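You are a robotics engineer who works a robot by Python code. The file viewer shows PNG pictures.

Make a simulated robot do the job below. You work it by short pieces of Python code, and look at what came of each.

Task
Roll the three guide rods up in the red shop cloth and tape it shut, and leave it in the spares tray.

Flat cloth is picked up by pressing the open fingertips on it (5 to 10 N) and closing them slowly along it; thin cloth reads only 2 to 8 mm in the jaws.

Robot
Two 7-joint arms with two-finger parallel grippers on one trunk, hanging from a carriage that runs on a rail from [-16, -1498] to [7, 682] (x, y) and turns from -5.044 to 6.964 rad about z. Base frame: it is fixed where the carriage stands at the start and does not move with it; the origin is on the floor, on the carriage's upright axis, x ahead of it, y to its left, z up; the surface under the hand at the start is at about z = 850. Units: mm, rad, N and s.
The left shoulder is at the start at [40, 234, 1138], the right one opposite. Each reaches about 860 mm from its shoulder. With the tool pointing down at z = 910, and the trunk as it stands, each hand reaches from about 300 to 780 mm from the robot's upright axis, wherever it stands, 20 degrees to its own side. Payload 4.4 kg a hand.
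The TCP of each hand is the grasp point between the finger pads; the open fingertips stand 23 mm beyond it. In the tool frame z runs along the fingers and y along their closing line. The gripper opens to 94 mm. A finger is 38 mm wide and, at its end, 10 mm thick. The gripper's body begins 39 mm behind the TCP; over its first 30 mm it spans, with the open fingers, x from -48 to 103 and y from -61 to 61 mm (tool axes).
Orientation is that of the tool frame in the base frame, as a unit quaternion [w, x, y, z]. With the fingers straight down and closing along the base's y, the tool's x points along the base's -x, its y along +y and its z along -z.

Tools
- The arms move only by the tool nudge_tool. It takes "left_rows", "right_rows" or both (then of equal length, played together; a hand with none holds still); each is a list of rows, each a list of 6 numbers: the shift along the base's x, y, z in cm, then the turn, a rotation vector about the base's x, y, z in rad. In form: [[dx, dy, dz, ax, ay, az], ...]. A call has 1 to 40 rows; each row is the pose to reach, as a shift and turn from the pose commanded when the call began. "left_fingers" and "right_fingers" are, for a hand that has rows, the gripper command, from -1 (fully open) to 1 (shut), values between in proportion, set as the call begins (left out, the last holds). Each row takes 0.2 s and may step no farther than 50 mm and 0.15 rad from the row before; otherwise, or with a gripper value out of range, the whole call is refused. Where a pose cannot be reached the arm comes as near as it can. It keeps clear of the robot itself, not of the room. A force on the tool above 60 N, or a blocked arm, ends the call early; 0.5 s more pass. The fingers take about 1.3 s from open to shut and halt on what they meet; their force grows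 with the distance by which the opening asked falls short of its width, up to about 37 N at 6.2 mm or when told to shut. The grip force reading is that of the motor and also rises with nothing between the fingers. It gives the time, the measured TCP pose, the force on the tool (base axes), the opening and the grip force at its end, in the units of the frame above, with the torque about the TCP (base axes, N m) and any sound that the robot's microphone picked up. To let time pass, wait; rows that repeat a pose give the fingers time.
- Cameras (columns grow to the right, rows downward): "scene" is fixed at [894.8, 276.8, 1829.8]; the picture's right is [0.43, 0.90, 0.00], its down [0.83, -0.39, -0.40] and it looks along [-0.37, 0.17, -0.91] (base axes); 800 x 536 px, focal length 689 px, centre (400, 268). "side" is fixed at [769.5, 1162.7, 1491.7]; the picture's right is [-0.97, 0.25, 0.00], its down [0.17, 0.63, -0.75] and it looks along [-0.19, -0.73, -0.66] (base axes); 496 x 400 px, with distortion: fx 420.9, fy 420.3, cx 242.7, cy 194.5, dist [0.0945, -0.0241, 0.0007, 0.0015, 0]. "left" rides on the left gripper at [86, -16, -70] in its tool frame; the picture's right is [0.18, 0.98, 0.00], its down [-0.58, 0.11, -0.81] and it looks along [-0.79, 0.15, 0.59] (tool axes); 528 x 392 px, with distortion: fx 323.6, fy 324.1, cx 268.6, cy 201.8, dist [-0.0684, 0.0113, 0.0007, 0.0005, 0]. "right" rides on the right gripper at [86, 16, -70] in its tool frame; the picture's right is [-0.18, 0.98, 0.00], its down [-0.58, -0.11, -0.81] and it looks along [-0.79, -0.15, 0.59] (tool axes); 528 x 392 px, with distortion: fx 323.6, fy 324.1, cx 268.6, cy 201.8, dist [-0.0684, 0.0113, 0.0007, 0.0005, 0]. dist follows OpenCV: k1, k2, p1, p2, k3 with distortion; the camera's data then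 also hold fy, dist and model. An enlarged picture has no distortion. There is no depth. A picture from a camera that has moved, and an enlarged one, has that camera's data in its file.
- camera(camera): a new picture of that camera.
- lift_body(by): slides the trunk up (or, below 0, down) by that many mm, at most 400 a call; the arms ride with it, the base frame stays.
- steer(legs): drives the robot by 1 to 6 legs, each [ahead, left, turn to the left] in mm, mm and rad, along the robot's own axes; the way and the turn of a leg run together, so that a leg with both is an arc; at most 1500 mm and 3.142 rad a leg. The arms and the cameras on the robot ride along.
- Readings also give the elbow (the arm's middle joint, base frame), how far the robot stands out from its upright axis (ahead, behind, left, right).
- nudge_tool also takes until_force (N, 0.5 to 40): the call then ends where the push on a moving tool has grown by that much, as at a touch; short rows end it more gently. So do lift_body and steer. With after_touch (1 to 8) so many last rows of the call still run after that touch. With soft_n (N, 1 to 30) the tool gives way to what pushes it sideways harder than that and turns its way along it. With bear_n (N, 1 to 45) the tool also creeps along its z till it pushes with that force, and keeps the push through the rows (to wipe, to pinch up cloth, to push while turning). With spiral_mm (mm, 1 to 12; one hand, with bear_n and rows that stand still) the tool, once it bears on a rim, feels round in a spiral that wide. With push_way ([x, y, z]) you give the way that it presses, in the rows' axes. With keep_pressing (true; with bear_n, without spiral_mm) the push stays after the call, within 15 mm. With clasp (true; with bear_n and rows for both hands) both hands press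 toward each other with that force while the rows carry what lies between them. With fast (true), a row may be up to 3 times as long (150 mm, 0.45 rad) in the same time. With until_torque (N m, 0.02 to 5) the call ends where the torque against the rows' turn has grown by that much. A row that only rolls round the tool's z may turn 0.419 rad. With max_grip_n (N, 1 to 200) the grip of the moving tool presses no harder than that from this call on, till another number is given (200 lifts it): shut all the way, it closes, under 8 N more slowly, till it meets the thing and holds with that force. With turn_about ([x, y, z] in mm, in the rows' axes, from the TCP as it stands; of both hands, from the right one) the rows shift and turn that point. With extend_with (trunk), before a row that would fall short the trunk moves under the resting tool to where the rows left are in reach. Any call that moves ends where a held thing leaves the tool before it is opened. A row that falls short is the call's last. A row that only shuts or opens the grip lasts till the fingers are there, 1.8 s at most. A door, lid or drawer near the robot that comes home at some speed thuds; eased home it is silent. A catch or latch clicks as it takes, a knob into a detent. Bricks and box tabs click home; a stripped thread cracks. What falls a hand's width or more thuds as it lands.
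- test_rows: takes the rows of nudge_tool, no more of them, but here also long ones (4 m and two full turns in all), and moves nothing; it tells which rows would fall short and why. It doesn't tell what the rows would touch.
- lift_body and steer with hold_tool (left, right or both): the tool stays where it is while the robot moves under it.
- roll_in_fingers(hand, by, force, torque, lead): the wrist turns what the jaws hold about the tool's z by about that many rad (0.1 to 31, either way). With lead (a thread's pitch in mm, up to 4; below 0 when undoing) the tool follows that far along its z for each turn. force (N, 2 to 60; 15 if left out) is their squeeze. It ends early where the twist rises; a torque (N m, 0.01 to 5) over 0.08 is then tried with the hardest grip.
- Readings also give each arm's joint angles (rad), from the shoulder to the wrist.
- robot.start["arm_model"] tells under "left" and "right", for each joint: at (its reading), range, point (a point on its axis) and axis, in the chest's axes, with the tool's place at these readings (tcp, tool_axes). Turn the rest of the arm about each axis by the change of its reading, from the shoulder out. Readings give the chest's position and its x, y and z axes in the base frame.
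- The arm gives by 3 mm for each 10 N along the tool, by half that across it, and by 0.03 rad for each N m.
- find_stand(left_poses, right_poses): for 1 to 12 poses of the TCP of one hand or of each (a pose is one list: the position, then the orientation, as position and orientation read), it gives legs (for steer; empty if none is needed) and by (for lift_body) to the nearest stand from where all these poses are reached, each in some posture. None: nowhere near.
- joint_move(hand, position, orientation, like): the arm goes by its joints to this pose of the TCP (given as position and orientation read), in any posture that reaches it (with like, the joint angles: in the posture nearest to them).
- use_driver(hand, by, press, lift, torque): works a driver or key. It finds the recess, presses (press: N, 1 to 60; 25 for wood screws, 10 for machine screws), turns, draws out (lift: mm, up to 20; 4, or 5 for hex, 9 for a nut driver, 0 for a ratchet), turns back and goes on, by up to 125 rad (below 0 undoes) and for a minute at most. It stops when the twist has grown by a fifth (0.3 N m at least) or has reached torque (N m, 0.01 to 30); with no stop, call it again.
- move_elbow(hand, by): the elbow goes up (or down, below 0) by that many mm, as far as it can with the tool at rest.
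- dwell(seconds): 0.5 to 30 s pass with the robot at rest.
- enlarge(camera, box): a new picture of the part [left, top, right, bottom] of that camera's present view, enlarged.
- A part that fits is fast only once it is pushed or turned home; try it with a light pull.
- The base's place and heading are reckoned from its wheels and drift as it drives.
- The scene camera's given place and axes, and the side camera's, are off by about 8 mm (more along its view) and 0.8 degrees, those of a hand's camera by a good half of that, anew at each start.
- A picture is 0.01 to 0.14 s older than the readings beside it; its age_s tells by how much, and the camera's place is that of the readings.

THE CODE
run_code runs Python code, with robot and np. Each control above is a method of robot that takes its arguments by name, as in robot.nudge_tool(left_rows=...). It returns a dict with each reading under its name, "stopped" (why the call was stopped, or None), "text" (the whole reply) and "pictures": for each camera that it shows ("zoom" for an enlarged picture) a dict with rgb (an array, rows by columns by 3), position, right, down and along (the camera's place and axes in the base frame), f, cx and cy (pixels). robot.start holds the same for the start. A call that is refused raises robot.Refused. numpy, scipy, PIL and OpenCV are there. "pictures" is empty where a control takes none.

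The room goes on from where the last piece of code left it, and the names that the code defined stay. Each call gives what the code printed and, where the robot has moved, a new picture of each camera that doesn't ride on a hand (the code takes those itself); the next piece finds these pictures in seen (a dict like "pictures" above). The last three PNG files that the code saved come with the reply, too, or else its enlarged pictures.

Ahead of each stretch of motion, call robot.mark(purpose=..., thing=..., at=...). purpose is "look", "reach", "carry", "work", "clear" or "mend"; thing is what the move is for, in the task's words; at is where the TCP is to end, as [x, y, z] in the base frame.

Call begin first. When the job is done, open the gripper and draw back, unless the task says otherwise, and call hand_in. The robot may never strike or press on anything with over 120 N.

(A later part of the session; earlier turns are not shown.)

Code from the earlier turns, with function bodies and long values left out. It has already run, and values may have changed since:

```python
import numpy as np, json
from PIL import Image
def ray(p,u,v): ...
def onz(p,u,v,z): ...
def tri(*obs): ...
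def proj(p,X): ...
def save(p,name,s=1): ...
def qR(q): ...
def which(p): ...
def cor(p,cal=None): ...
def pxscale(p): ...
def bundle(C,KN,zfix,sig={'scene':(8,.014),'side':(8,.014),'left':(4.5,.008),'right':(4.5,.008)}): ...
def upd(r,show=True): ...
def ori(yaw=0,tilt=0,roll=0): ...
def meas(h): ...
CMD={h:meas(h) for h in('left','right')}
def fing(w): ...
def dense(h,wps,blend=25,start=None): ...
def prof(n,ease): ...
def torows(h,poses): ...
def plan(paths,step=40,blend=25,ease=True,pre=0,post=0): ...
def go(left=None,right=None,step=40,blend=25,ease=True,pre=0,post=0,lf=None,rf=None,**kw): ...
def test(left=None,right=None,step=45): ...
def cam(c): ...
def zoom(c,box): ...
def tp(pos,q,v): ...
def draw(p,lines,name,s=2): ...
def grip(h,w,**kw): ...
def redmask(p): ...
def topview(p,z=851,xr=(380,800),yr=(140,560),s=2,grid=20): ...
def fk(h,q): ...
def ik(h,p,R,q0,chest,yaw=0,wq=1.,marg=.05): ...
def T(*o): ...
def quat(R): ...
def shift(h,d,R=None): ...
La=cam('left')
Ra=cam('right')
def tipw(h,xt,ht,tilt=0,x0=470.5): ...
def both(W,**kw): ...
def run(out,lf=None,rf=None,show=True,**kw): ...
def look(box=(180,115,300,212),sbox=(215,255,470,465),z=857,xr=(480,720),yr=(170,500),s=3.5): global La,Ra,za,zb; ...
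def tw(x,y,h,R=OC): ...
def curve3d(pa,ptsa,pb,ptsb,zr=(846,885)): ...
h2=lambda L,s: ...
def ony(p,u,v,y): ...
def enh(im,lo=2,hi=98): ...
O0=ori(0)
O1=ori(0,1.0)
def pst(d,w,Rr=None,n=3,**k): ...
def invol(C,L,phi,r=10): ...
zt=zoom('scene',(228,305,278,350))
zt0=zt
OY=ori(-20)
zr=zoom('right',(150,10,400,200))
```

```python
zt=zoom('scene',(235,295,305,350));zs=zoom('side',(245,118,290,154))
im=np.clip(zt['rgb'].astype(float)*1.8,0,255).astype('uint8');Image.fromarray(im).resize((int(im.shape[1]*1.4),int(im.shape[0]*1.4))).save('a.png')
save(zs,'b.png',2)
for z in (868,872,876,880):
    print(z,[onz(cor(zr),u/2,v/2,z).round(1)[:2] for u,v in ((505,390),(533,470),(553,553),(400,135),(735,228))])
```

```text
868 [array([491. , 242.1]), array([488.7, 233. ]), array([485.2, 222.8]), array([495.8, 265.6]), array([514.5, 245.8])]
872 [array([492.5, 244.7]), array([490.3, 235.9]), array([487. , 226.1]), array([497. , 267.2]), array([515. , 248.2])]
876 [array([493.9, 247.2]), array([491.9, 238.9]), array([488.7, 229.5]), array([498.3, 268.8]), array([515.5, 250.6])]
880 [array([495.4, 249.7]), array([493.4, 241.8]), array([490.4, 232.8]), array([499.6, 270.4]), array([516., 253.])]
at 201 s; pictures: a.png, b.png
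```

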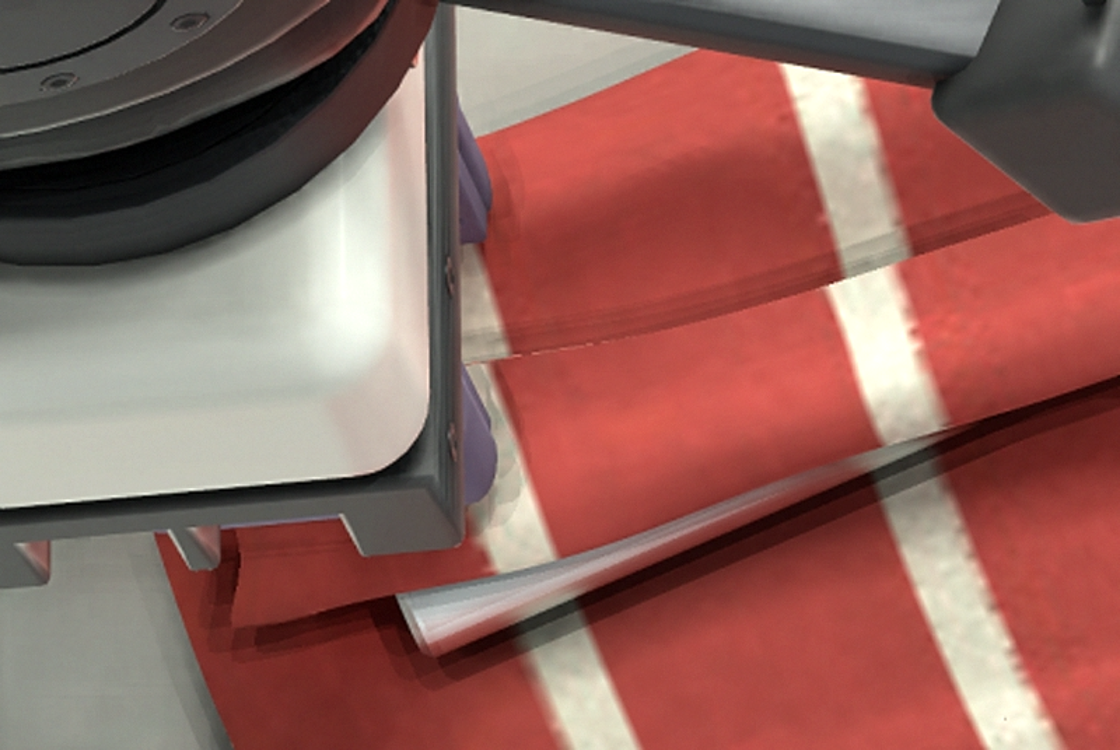

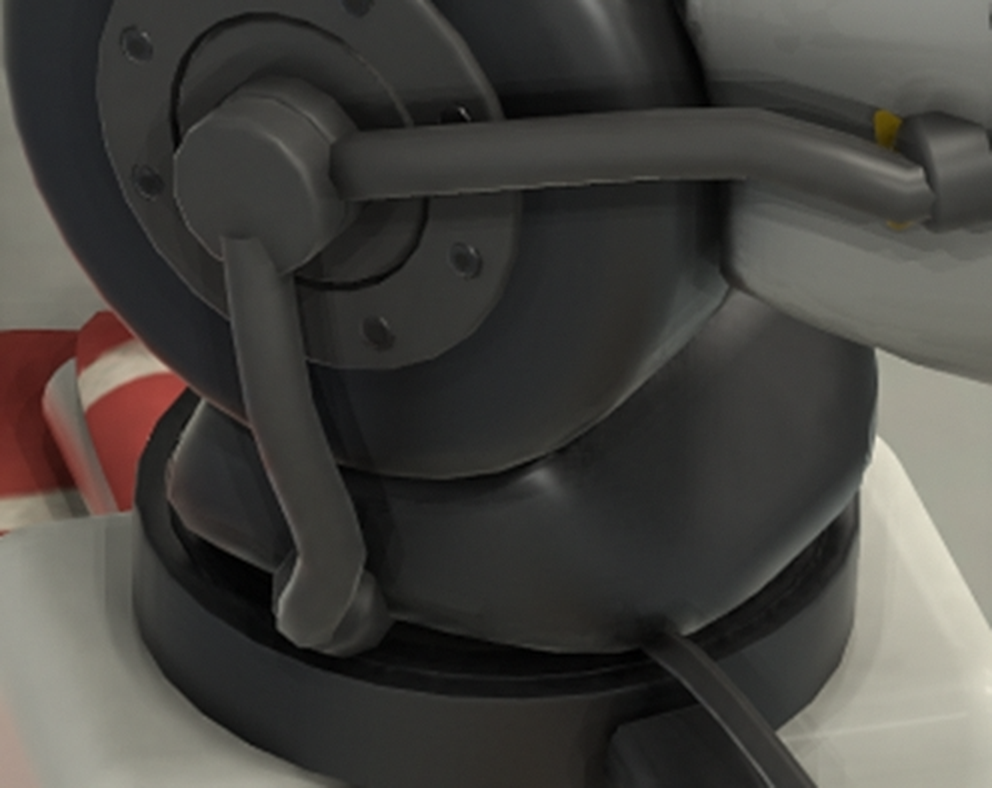

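```python
print(T((zr,503/2,387/2),(zt,494/1.4,360/1.4)),T((zr,735/2,228/2),(zt,556/1.4,557/1.4)),T((zr,470/2,322/2),(zt,510/1.4,352/1.4)))
print(onz(cor(zt),235/1.4,627/1.4,859),onz(cor(zr),735/2,497/2,859))
```

```text
(array([493. , 246.6, 874.7]), [0.5, 0.5]) (array([513.7, 244.6, 866.5]), [0.7, 0.7]) (array([490.2, 248.3, 866.6]), [1.1, 1.1])
[502.66297083 209.81327184 859.        ] [501.77158331 212.32459875 859.        ]
at 201 s; pictures: none, as the robot has not moved
```

```python
go(right=[tw(485,229,33,OY),tw(495,206,31)],rf=31,step=16,blend=8)
go(right=[tw(495,206,7)],step=4.5,ease=False,until_force=3)
zr=zoom('right',(150,10,400,200));save(zr,'a.png',2)
```

```text
t 203.4 stopped: None
   right [494.4, 203.9, 905.0] cmd [495. 206. 904.] F [-0.1, 0.3, 0.9] T [-0.01, 0.0, -0.01] open 30.6 g 0.1
t 204.9 stopped: None
   right [494.4, 204.8, 881.4] cmd [495. 206. 880.] F [0.0, -0.1, -0.4] T [0.03, -0.01, -0.02] open 30.6 g 0.0
at 205 s; pictures: scene, side, a.png
```

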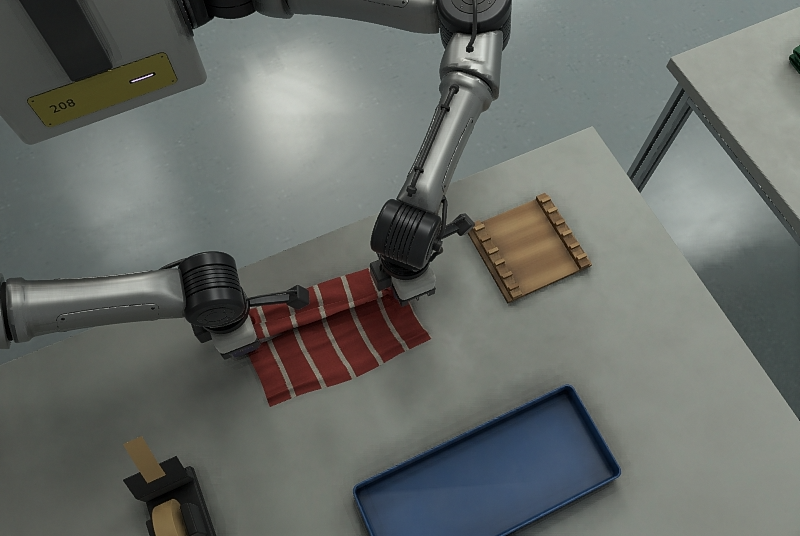

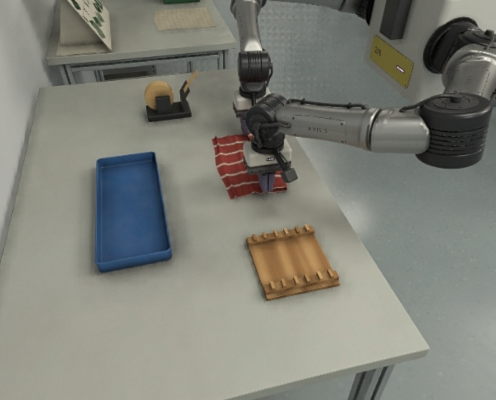

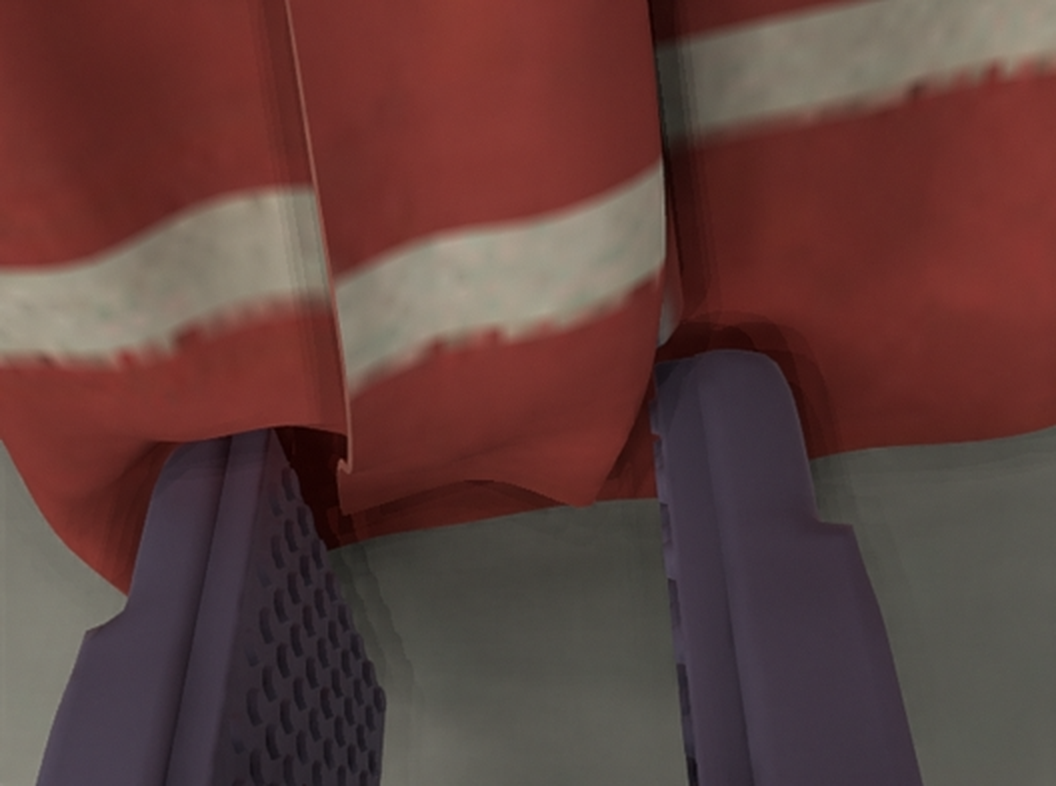

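```python
run({'right':[tw(499,206,7),tw(502,206,7),tw(503,206,7)]},rf=0)
go(right=[tw(506,204,24),tw(522,203,24),tw(532,203,16)],step=6,blend=8)
look(box=(240,120,320,200),sbox=(195,215,450,425),xr=(410,660))
```

```text
t 206.1 stopped: None
   right [502.9, 205.0, 880.3] cmd [503. 206. 880.] F [-0.1, -0.2, 0.7] T [-0.01, 0.04, 0.04] open 2.0 g 36.8
t 208.5 stopped: None
   right [532.5, 200.3, 889.7] cmd [532. 203. 889.] F [0.2, 0.6, 0.1] T [-0.01, 0.0, -0.02] open 2.0 g 37.0
at 209 s; pictures: scene, side, a.png, b.png, c.png
```

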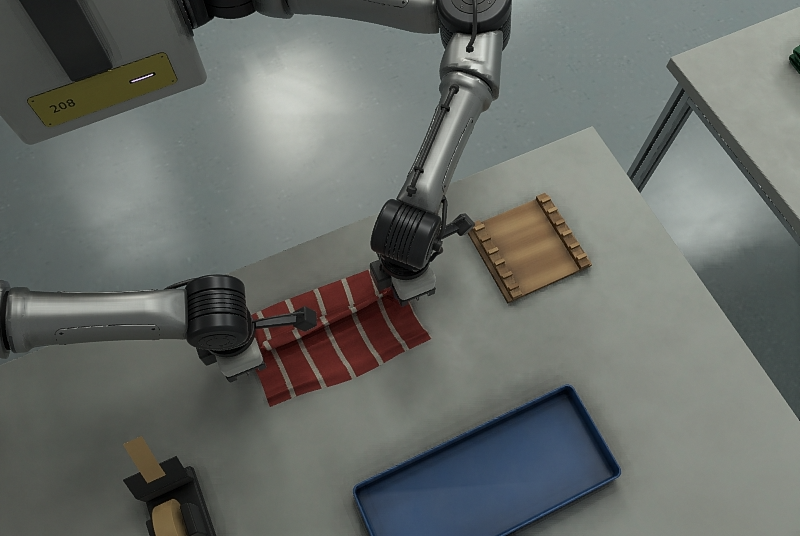

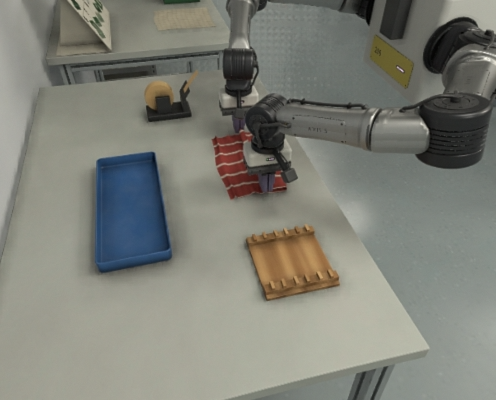

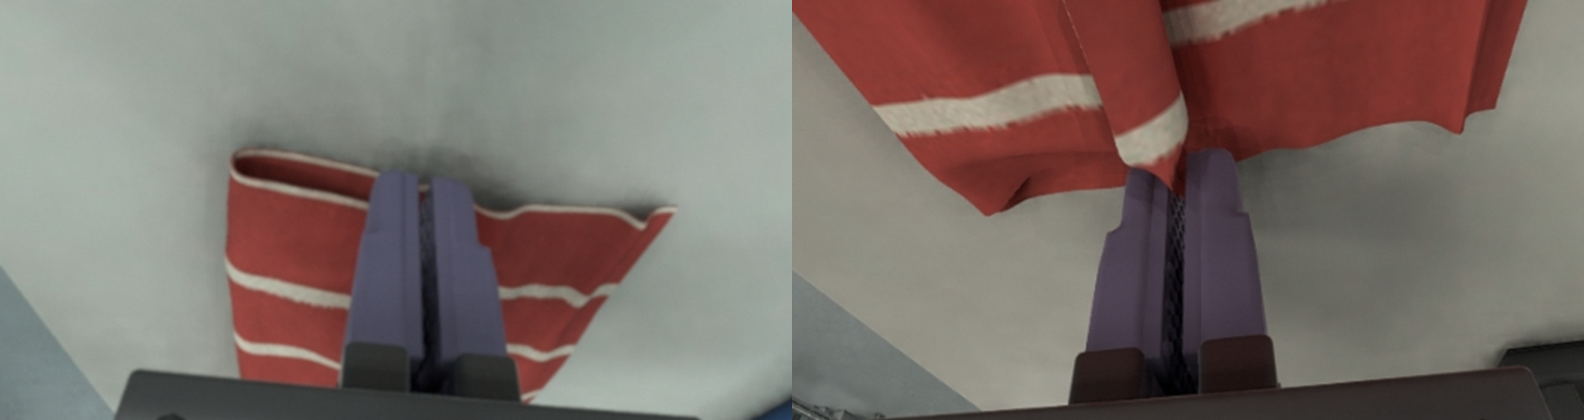

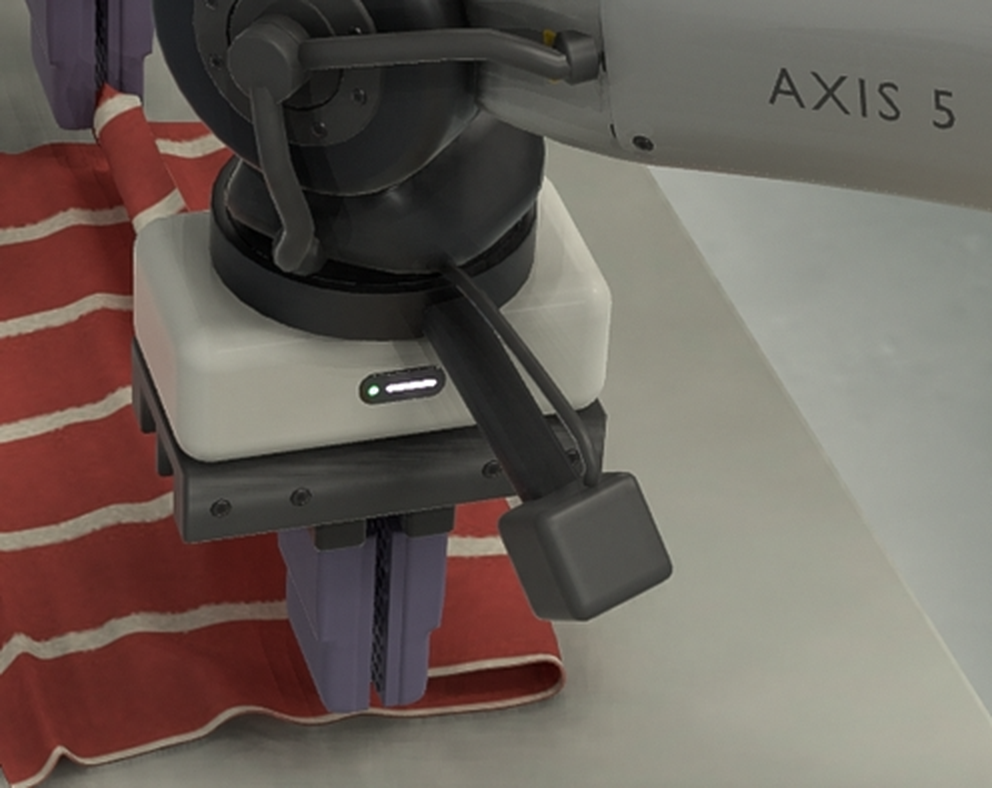

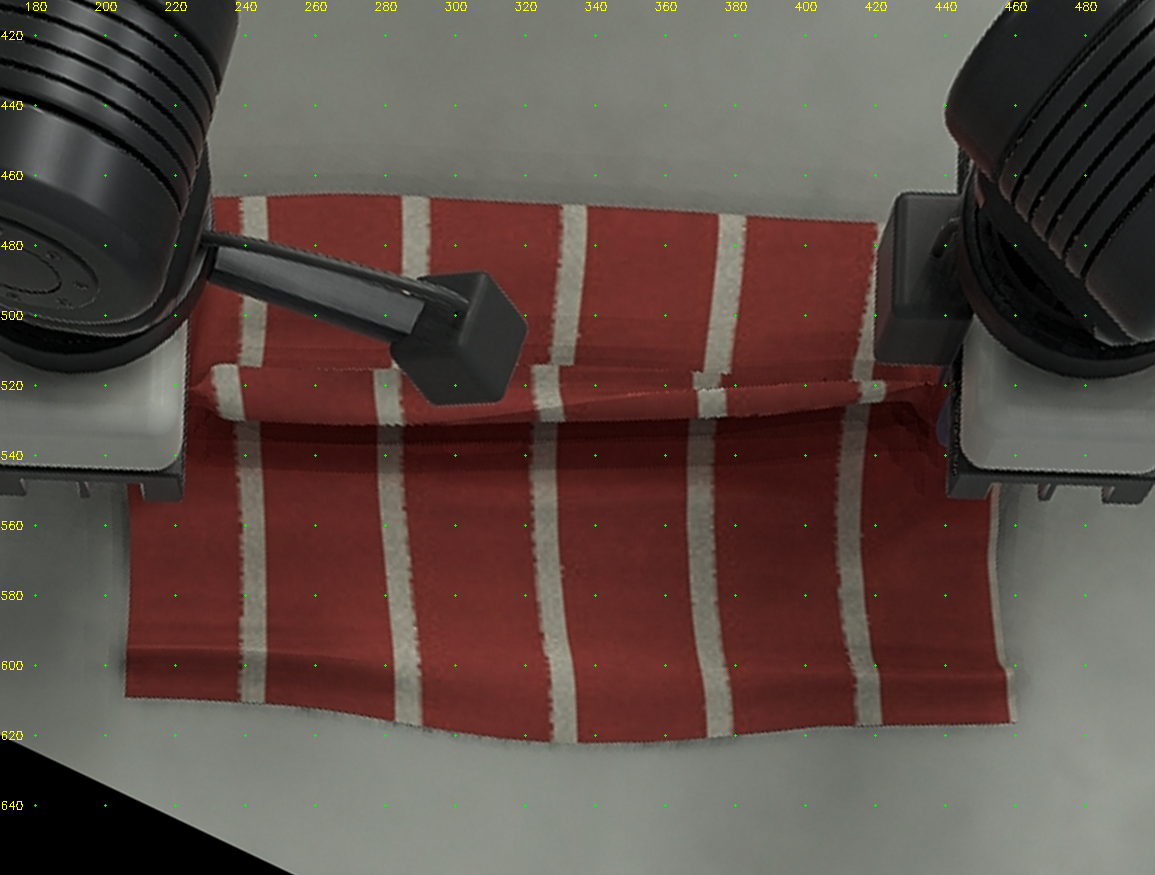

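```python
go(left=[tw(532,455,10),tw(529,454,4.5)],right=[tw(540,205,11),tw(540,207,4)],step=4,blend=4)
robot.mark(purpose='reach',thing='far edge of the red shop cloth',at=[603,436,876])
go(left=[tw(530,454,10),tw(532,454,30)],right=[tw(541,207,10),tw(543,207,30)],lf=12,rf=12,pre=1,step=14,blend=4)
go(left=[tw(585,441,28),tw(603,436,16)],right=[tw(582,222,28,O0),tw(596,228,16,O1)],lf=21,rf=21,step=22,blend=15)
look(box=(205,110,320,205),sbox=(195,215,450,425),xr=(410,660))
a=topview(La,z=851,xr=(550,640),yr=(380,480),s=6,grid=10);b=topview(Ra,z=851,xr=(550,640),yr=(190,290),s=6,grid=10)
Image.fromarray(np.hstack([b,a])).save('a.png')
```

```text
t 213.5 stopped: None
   left [529.5, 452.9, 879.8] cmd [529.  454.  877.5] F [0.9, -0.7, 5.3] T [-0.1, -0.01, 0.03] open 1.7 g 36.6
   right [541.0, 205.0, 878.4] cmd [540. 207. 877.] F [-0.6, 0.1, 1.9] T [0.01, -0.01, 0.01] open 2.0 g 36.9
t 215.4 stopped: None
   left [531.8, 454.3, 901.9] cmd [532. 454. 903.] F [1.0, -0.5, 0.4] T [0.0, 0.0, 0.04] open 11.9 g 0.1
   right [542.8, 204.0, 903.3] cmd [543. 207. 903.] F [0.3, -0.8, 0.9] T [0.04, 0.03, 0.01] open 11.9 g 0.1
t 217.0 stopped: None
   left [604.1, 435.2, 890.1] cmd [603. 436. 889.] F [0.2, -0.7, 0.0] T [0.04, 0.03, -0.03] open 21.0 g 0.1
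   right [595.2, 226.9, 889.8] cmd [596.4 228.  889. ] F [-0.1, -0.2, -0.3] T [0.0, 0.02, -0.01] open 20.7 g 0.0
at 217 s; pictures: scene, side, b.png, c.png, a.png
```

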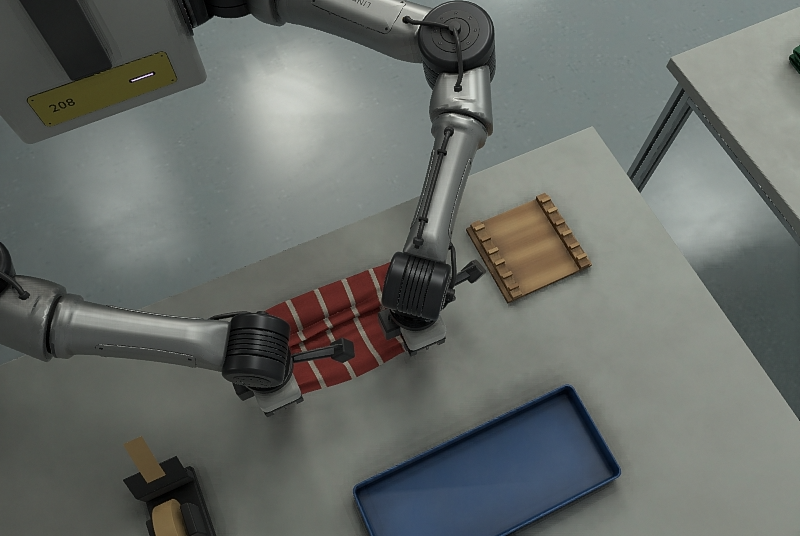

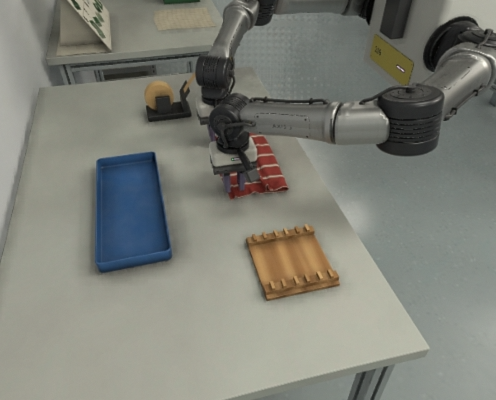

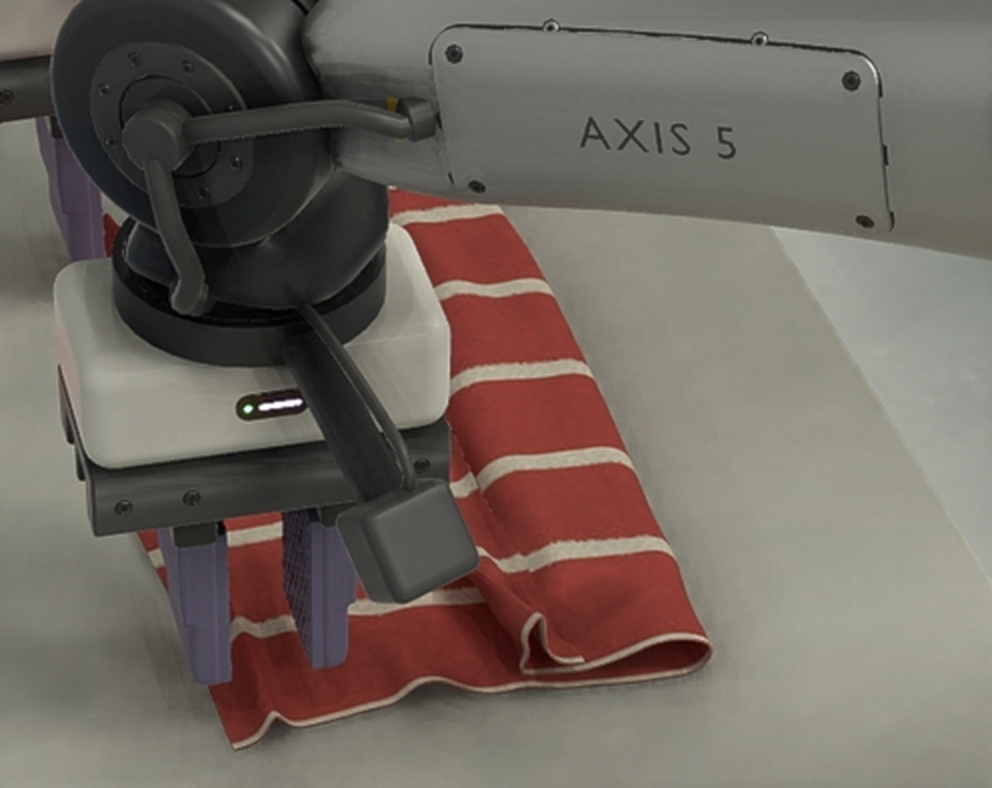

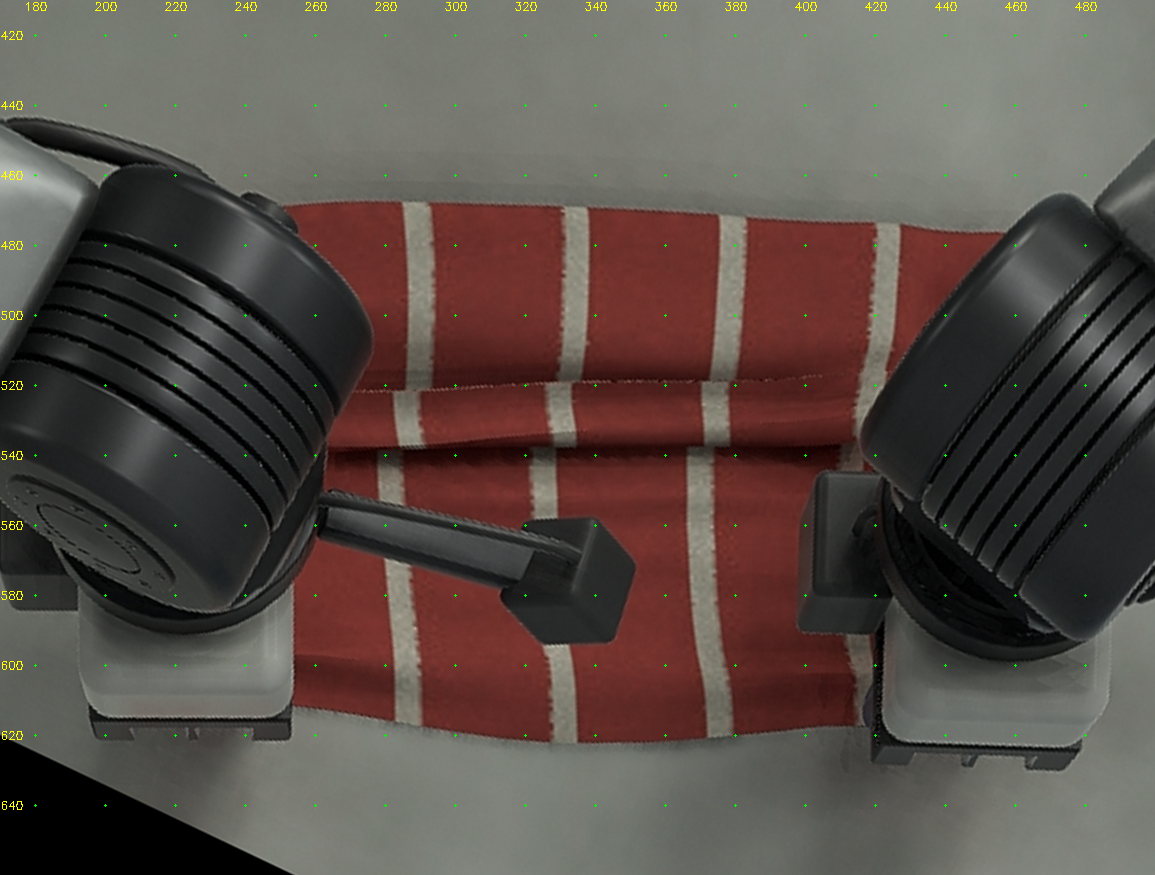

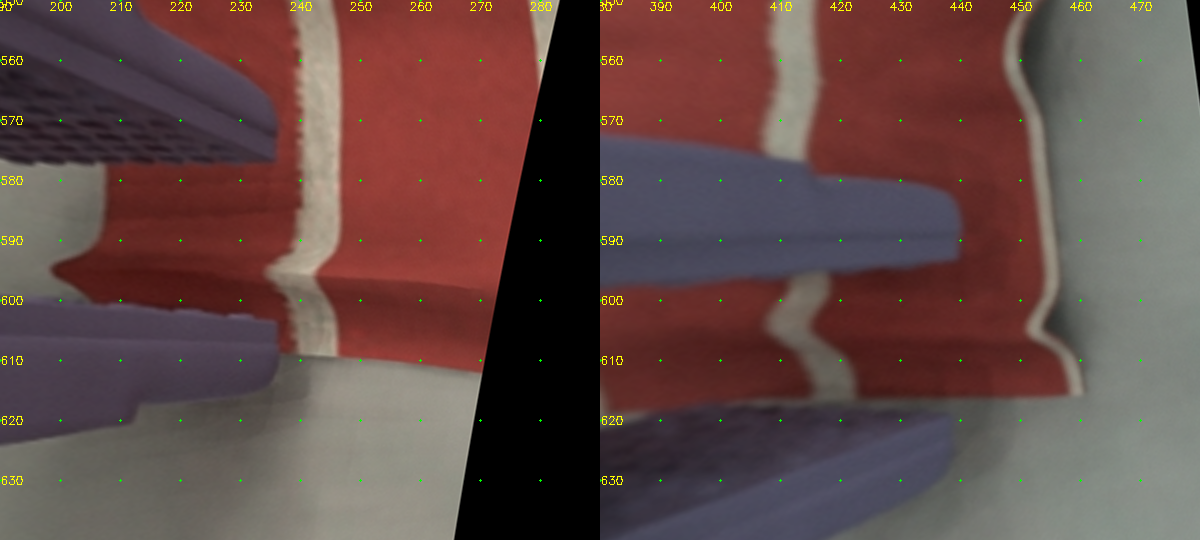

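```python
go(left=[tw(602.5,435,3.5)],right=[tw(597.5,229,3.5,O1)],lf=18,rf=18,step=3.5,until_force=3)
run({h:[CMD[h]]*3 for h in ('left','right')},bear_n=6)
def pst(d,w,n=3,f=6):
    return run({h:[(CMD[h][0]+np.array([d*min(1,(i+1)/2),0,0]),CMD[h][1]) for i in range(n)] for h in ('left','right')},lf=w,rf=w,bear_n=f)
robot.mark(purpose='work',thing='far edge of the red shop cloth, pinched up',at=[600,435,875])
pst(-2,9,n=2)
look(box=(205,110,320,205),sbox=(195,215,450,425),xr=(410,660))
```

```text
t 218.6 stopped: None
   left [602.6, 435.5, 877.4] cmd [602.5 435.  876.5] F [-0.3, 0.7, 0.3] T [-0.02, 0.01, 0.03] open 17.9 g 0.1
   right [597.0, 227.4, 877.6] cmd [597.9 229.  876.5] F [0.7, -0.1, -0.5] T [0.0, -0.03, 0.0] open 18.0 g 0.0
t 219.5 stopped: None
   left [602.2, 435.1, 875.0] cmd [602.2 435.1 875. ] F [-1.2, 0.2, 7.8] T [0.1, 0.02, -0.01] open 18.1 g 0.1
   right [598.9, 227.5, 874.1] cmd [598.9 227.5 874.1] F [-1.5, -0.4, 6.1] T [0.01, -0.04, 0.01] open 17.7 g 0.1
t 220.7 stopped: None
   left [601.3, 434.2, 874.6] cmd [601.3 434.2 874.6] F [1.1, -0.2, 5.7] T [0.04, -0.03, 0.01] open 7.9 g 0.8
   right [598.1, 227.3, 874.6] cmd [598.1 227.3 874.6] F [0.8, -0.7, 6.9] T [-0.03, -0.03, 0.05] open 7.8 g 0.9
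at 221 s; pictures: scene, side, a.png, b.png, c.png
```

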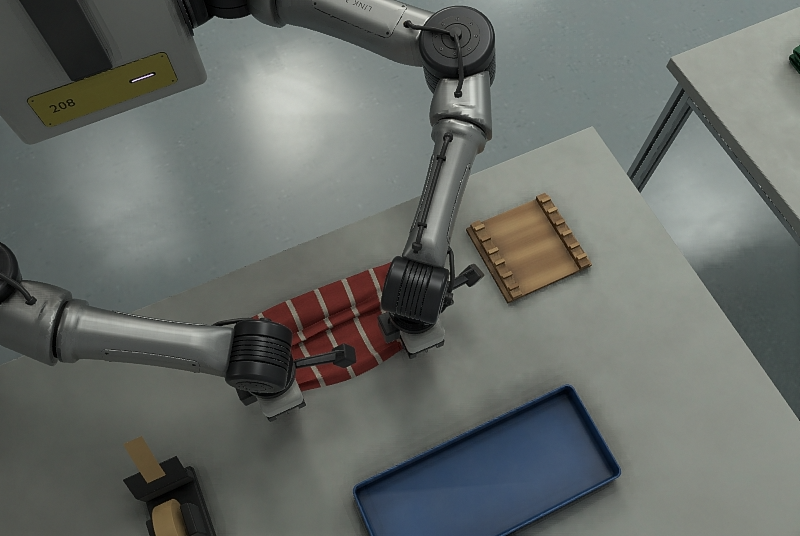

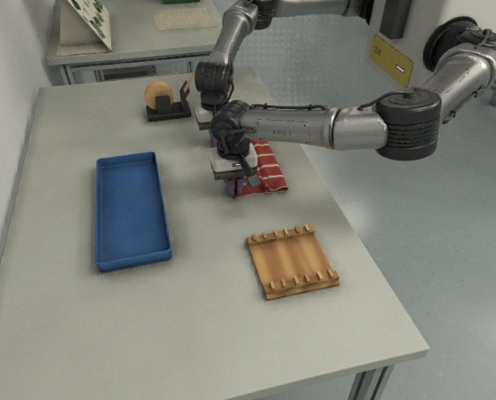

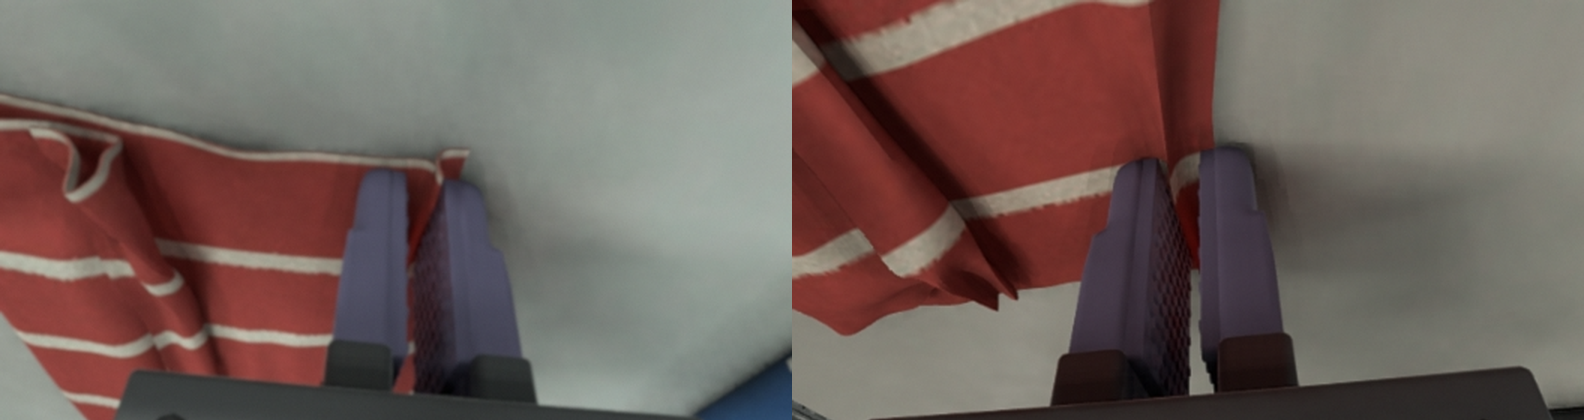

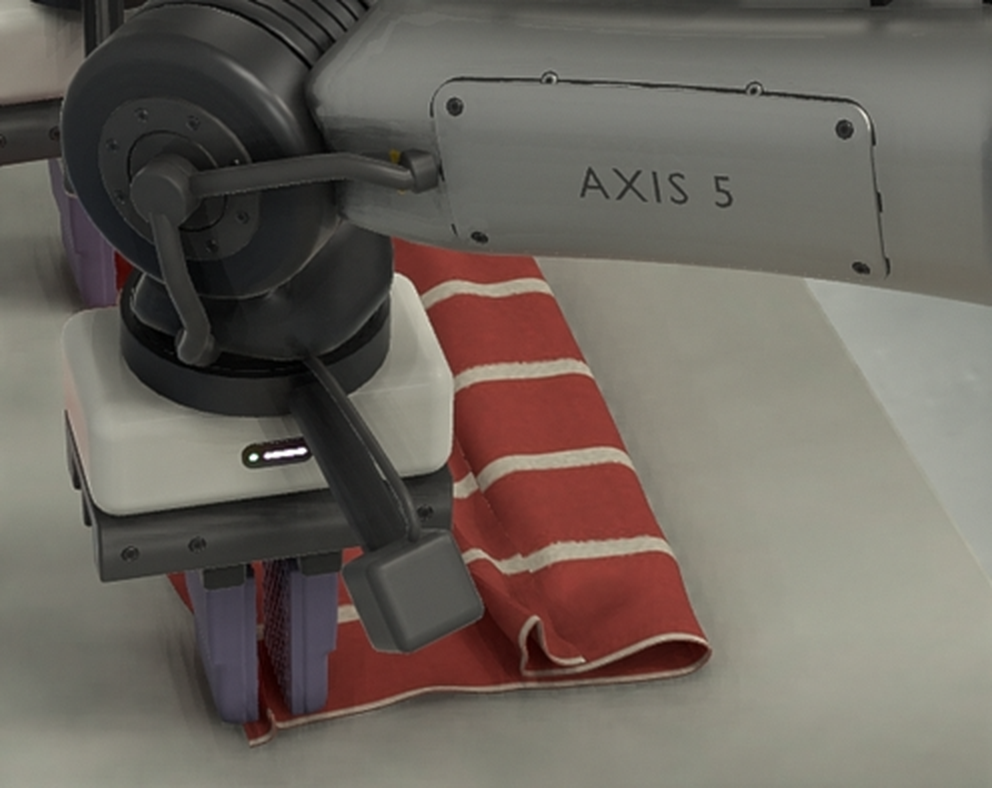

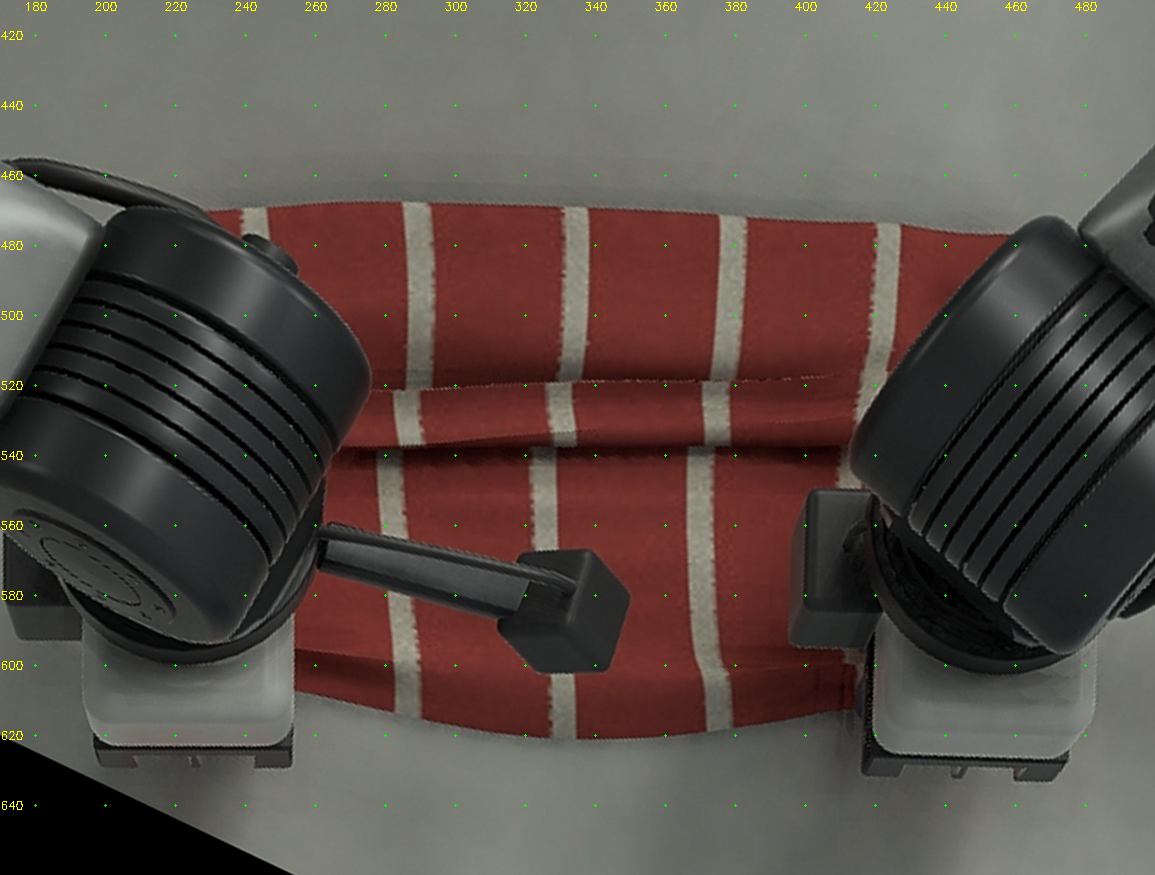

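```python
run({h:[(CMD[h][0]+np.array([-1.5,0,1.]),CMD[h][1]),(CMD[h][0]+np.array([-3,0,2.]),CMD[h][1]),(CMD[h][0]+np.array([-3,0,3.]),CMD[h][1])] for h in ('left','right')},lf=0,rf=0)
robot.mark(purpose='work',thing='far half of the red shop cloth, wrapped back over the rods',at=[455,436,895])
for h in ('left','right'): CMD[h]=(meas(h)[0],CMD[h][1])
PL=[];PR=[]
for phi,dl,t in ((12,-1.5,0),(35,-3,0),(60,-5,0),(85,-6,-3),(110,-7,-9)):
    x,h=invol(510,88+dl,phi);PL.append(tw(x,435.5,h+2,ori(-2,t)))
    x,h=invol(507.5,87+dl,phi);PR.append(tw(x,226.5,h+2,ori(-1,t)))
print([p[0].round() for p in PL],[p[0].round() for p in PR])
go(left=PL,right=PR,step=13,blend=10)
look(box=(225,110,325,200),sbox=(195,215,450,425),xr=(410,660))
```

```text
t 221.6 stopped: None
   left [596.4, 433.0, 874.4] cmd [598.3 434.2 877.6] F [-0.8, -0.2, -0.1] T [-0.02, 0.0, 0.01] open 1.8 g 22.7
   right [593.0, 227.5, 875.5] cmd [595.1 227.3 877.6] F [0.4, 0.6, 0.6] T [-0.02, -0.01, -0.01] open 2.0 g 22.3
[array([595., 436., 891.]), array([580., 436., 920.]), array([555., 436., 941.]), array([525., 436., 949.]), array([495., 436., 944.])] [array([591., 226., 891.]), array([577., 226., 919.]), array([552., 226., 940.]), array([522., 227., 948.]), array([493., 227., 943.])]
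t 224.5 stopped: None
   left [495.6, 436.7, 946.3] cmd [494.7 435.6 944.2] F [0.7, -0.9, -0.3] T [-0.02, -0.01, -0.01] open 1.8 g 21.8
   right [491.5, 226.8, 941.4] cmd [492.5 226.6 943.3] F [-0.2, -0.1, 0.1] T [-0.03, 0.0, 0.03] open 2.0 g 22.2
at 225 s; pictures: scene, side, a.png, b.png, c.png
```

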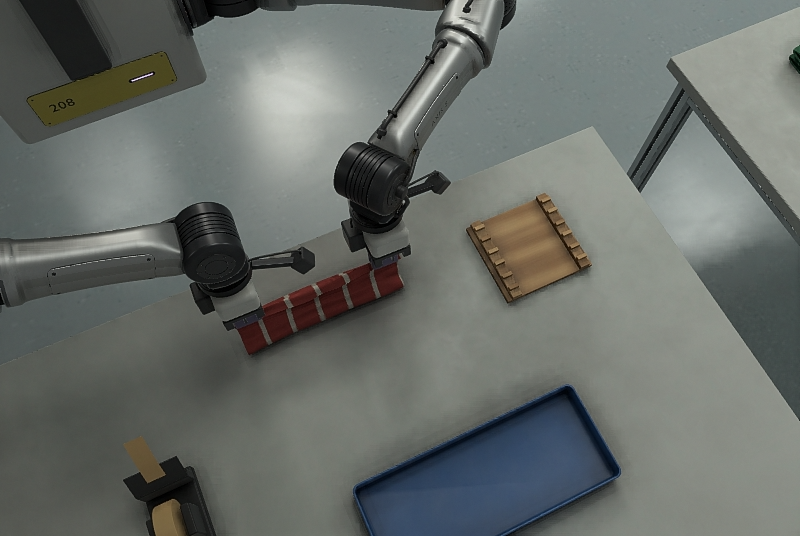

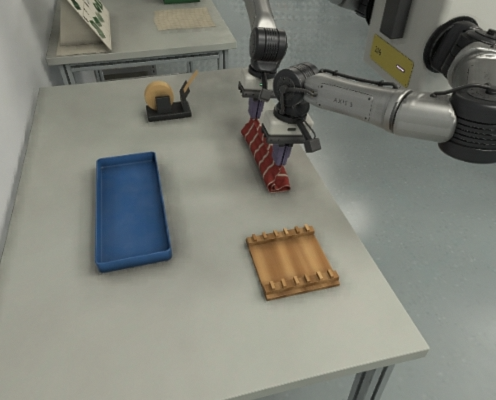

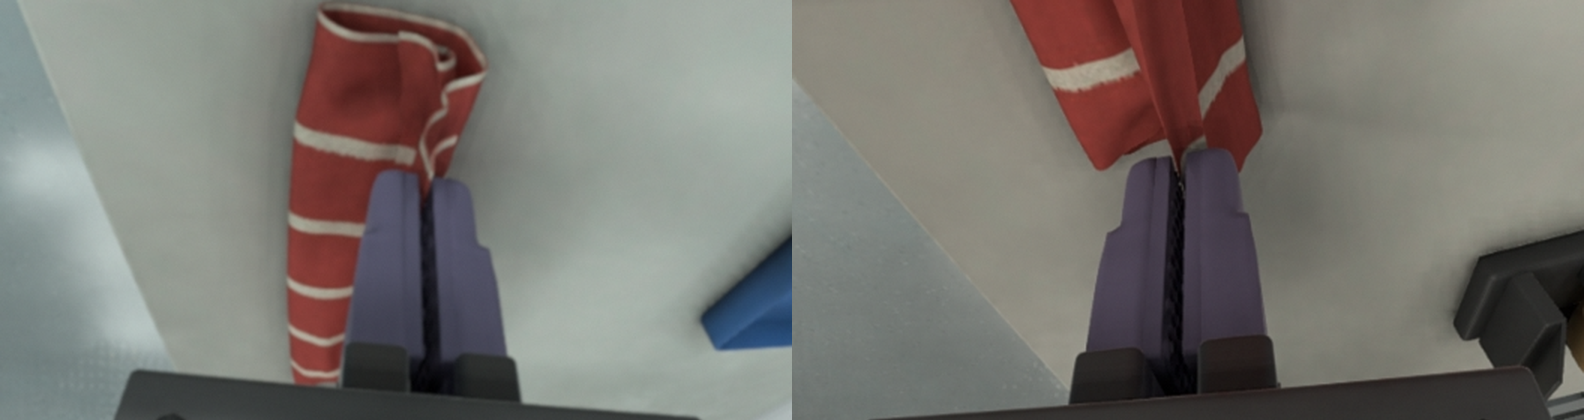

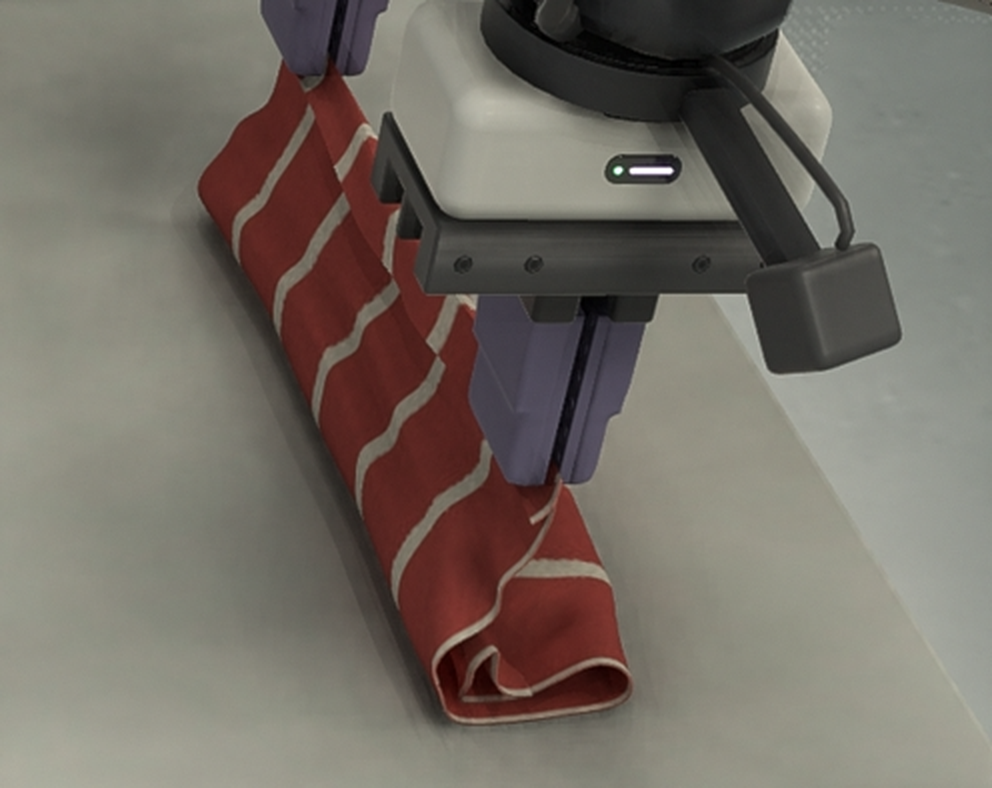

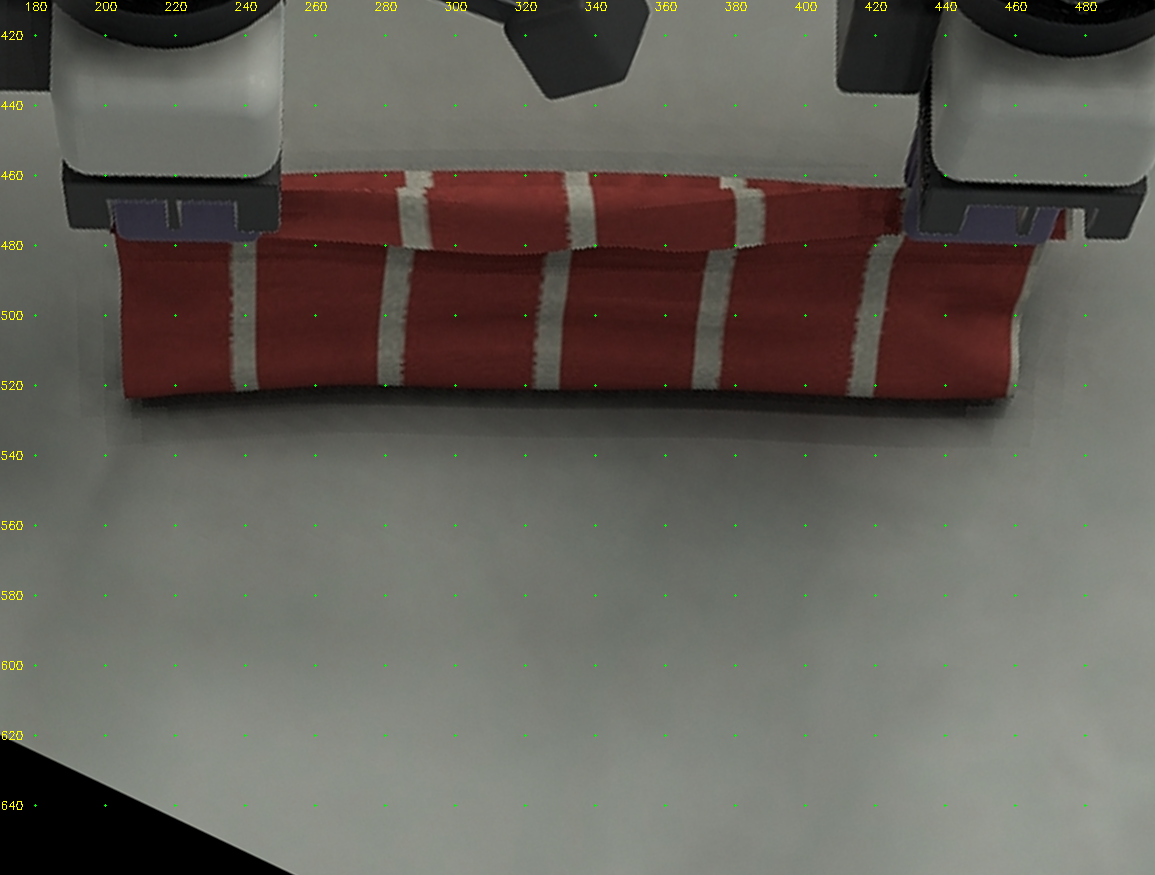

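```python
La=cam('left');Ra=cam('right')
def rear():
    a=topview(La,z=858,xr=(430,550),yr=(300,480),s=4,grid=10);b=topview(Ra,z=858,xr=(430,550),yr=(190,320),s=4,grid=10)
    Image.fromarray(np.hstack([b,a])).save('a.png')
rear()
zl=zoom('left',(180,0,350,130));zs=zoom('side',(262,168,298,197));save(zl,'b.png',1.6);save(zs,'c.png',1.6)
```

```text
at 225 s; pictures: a.png, b.png, c.png
```

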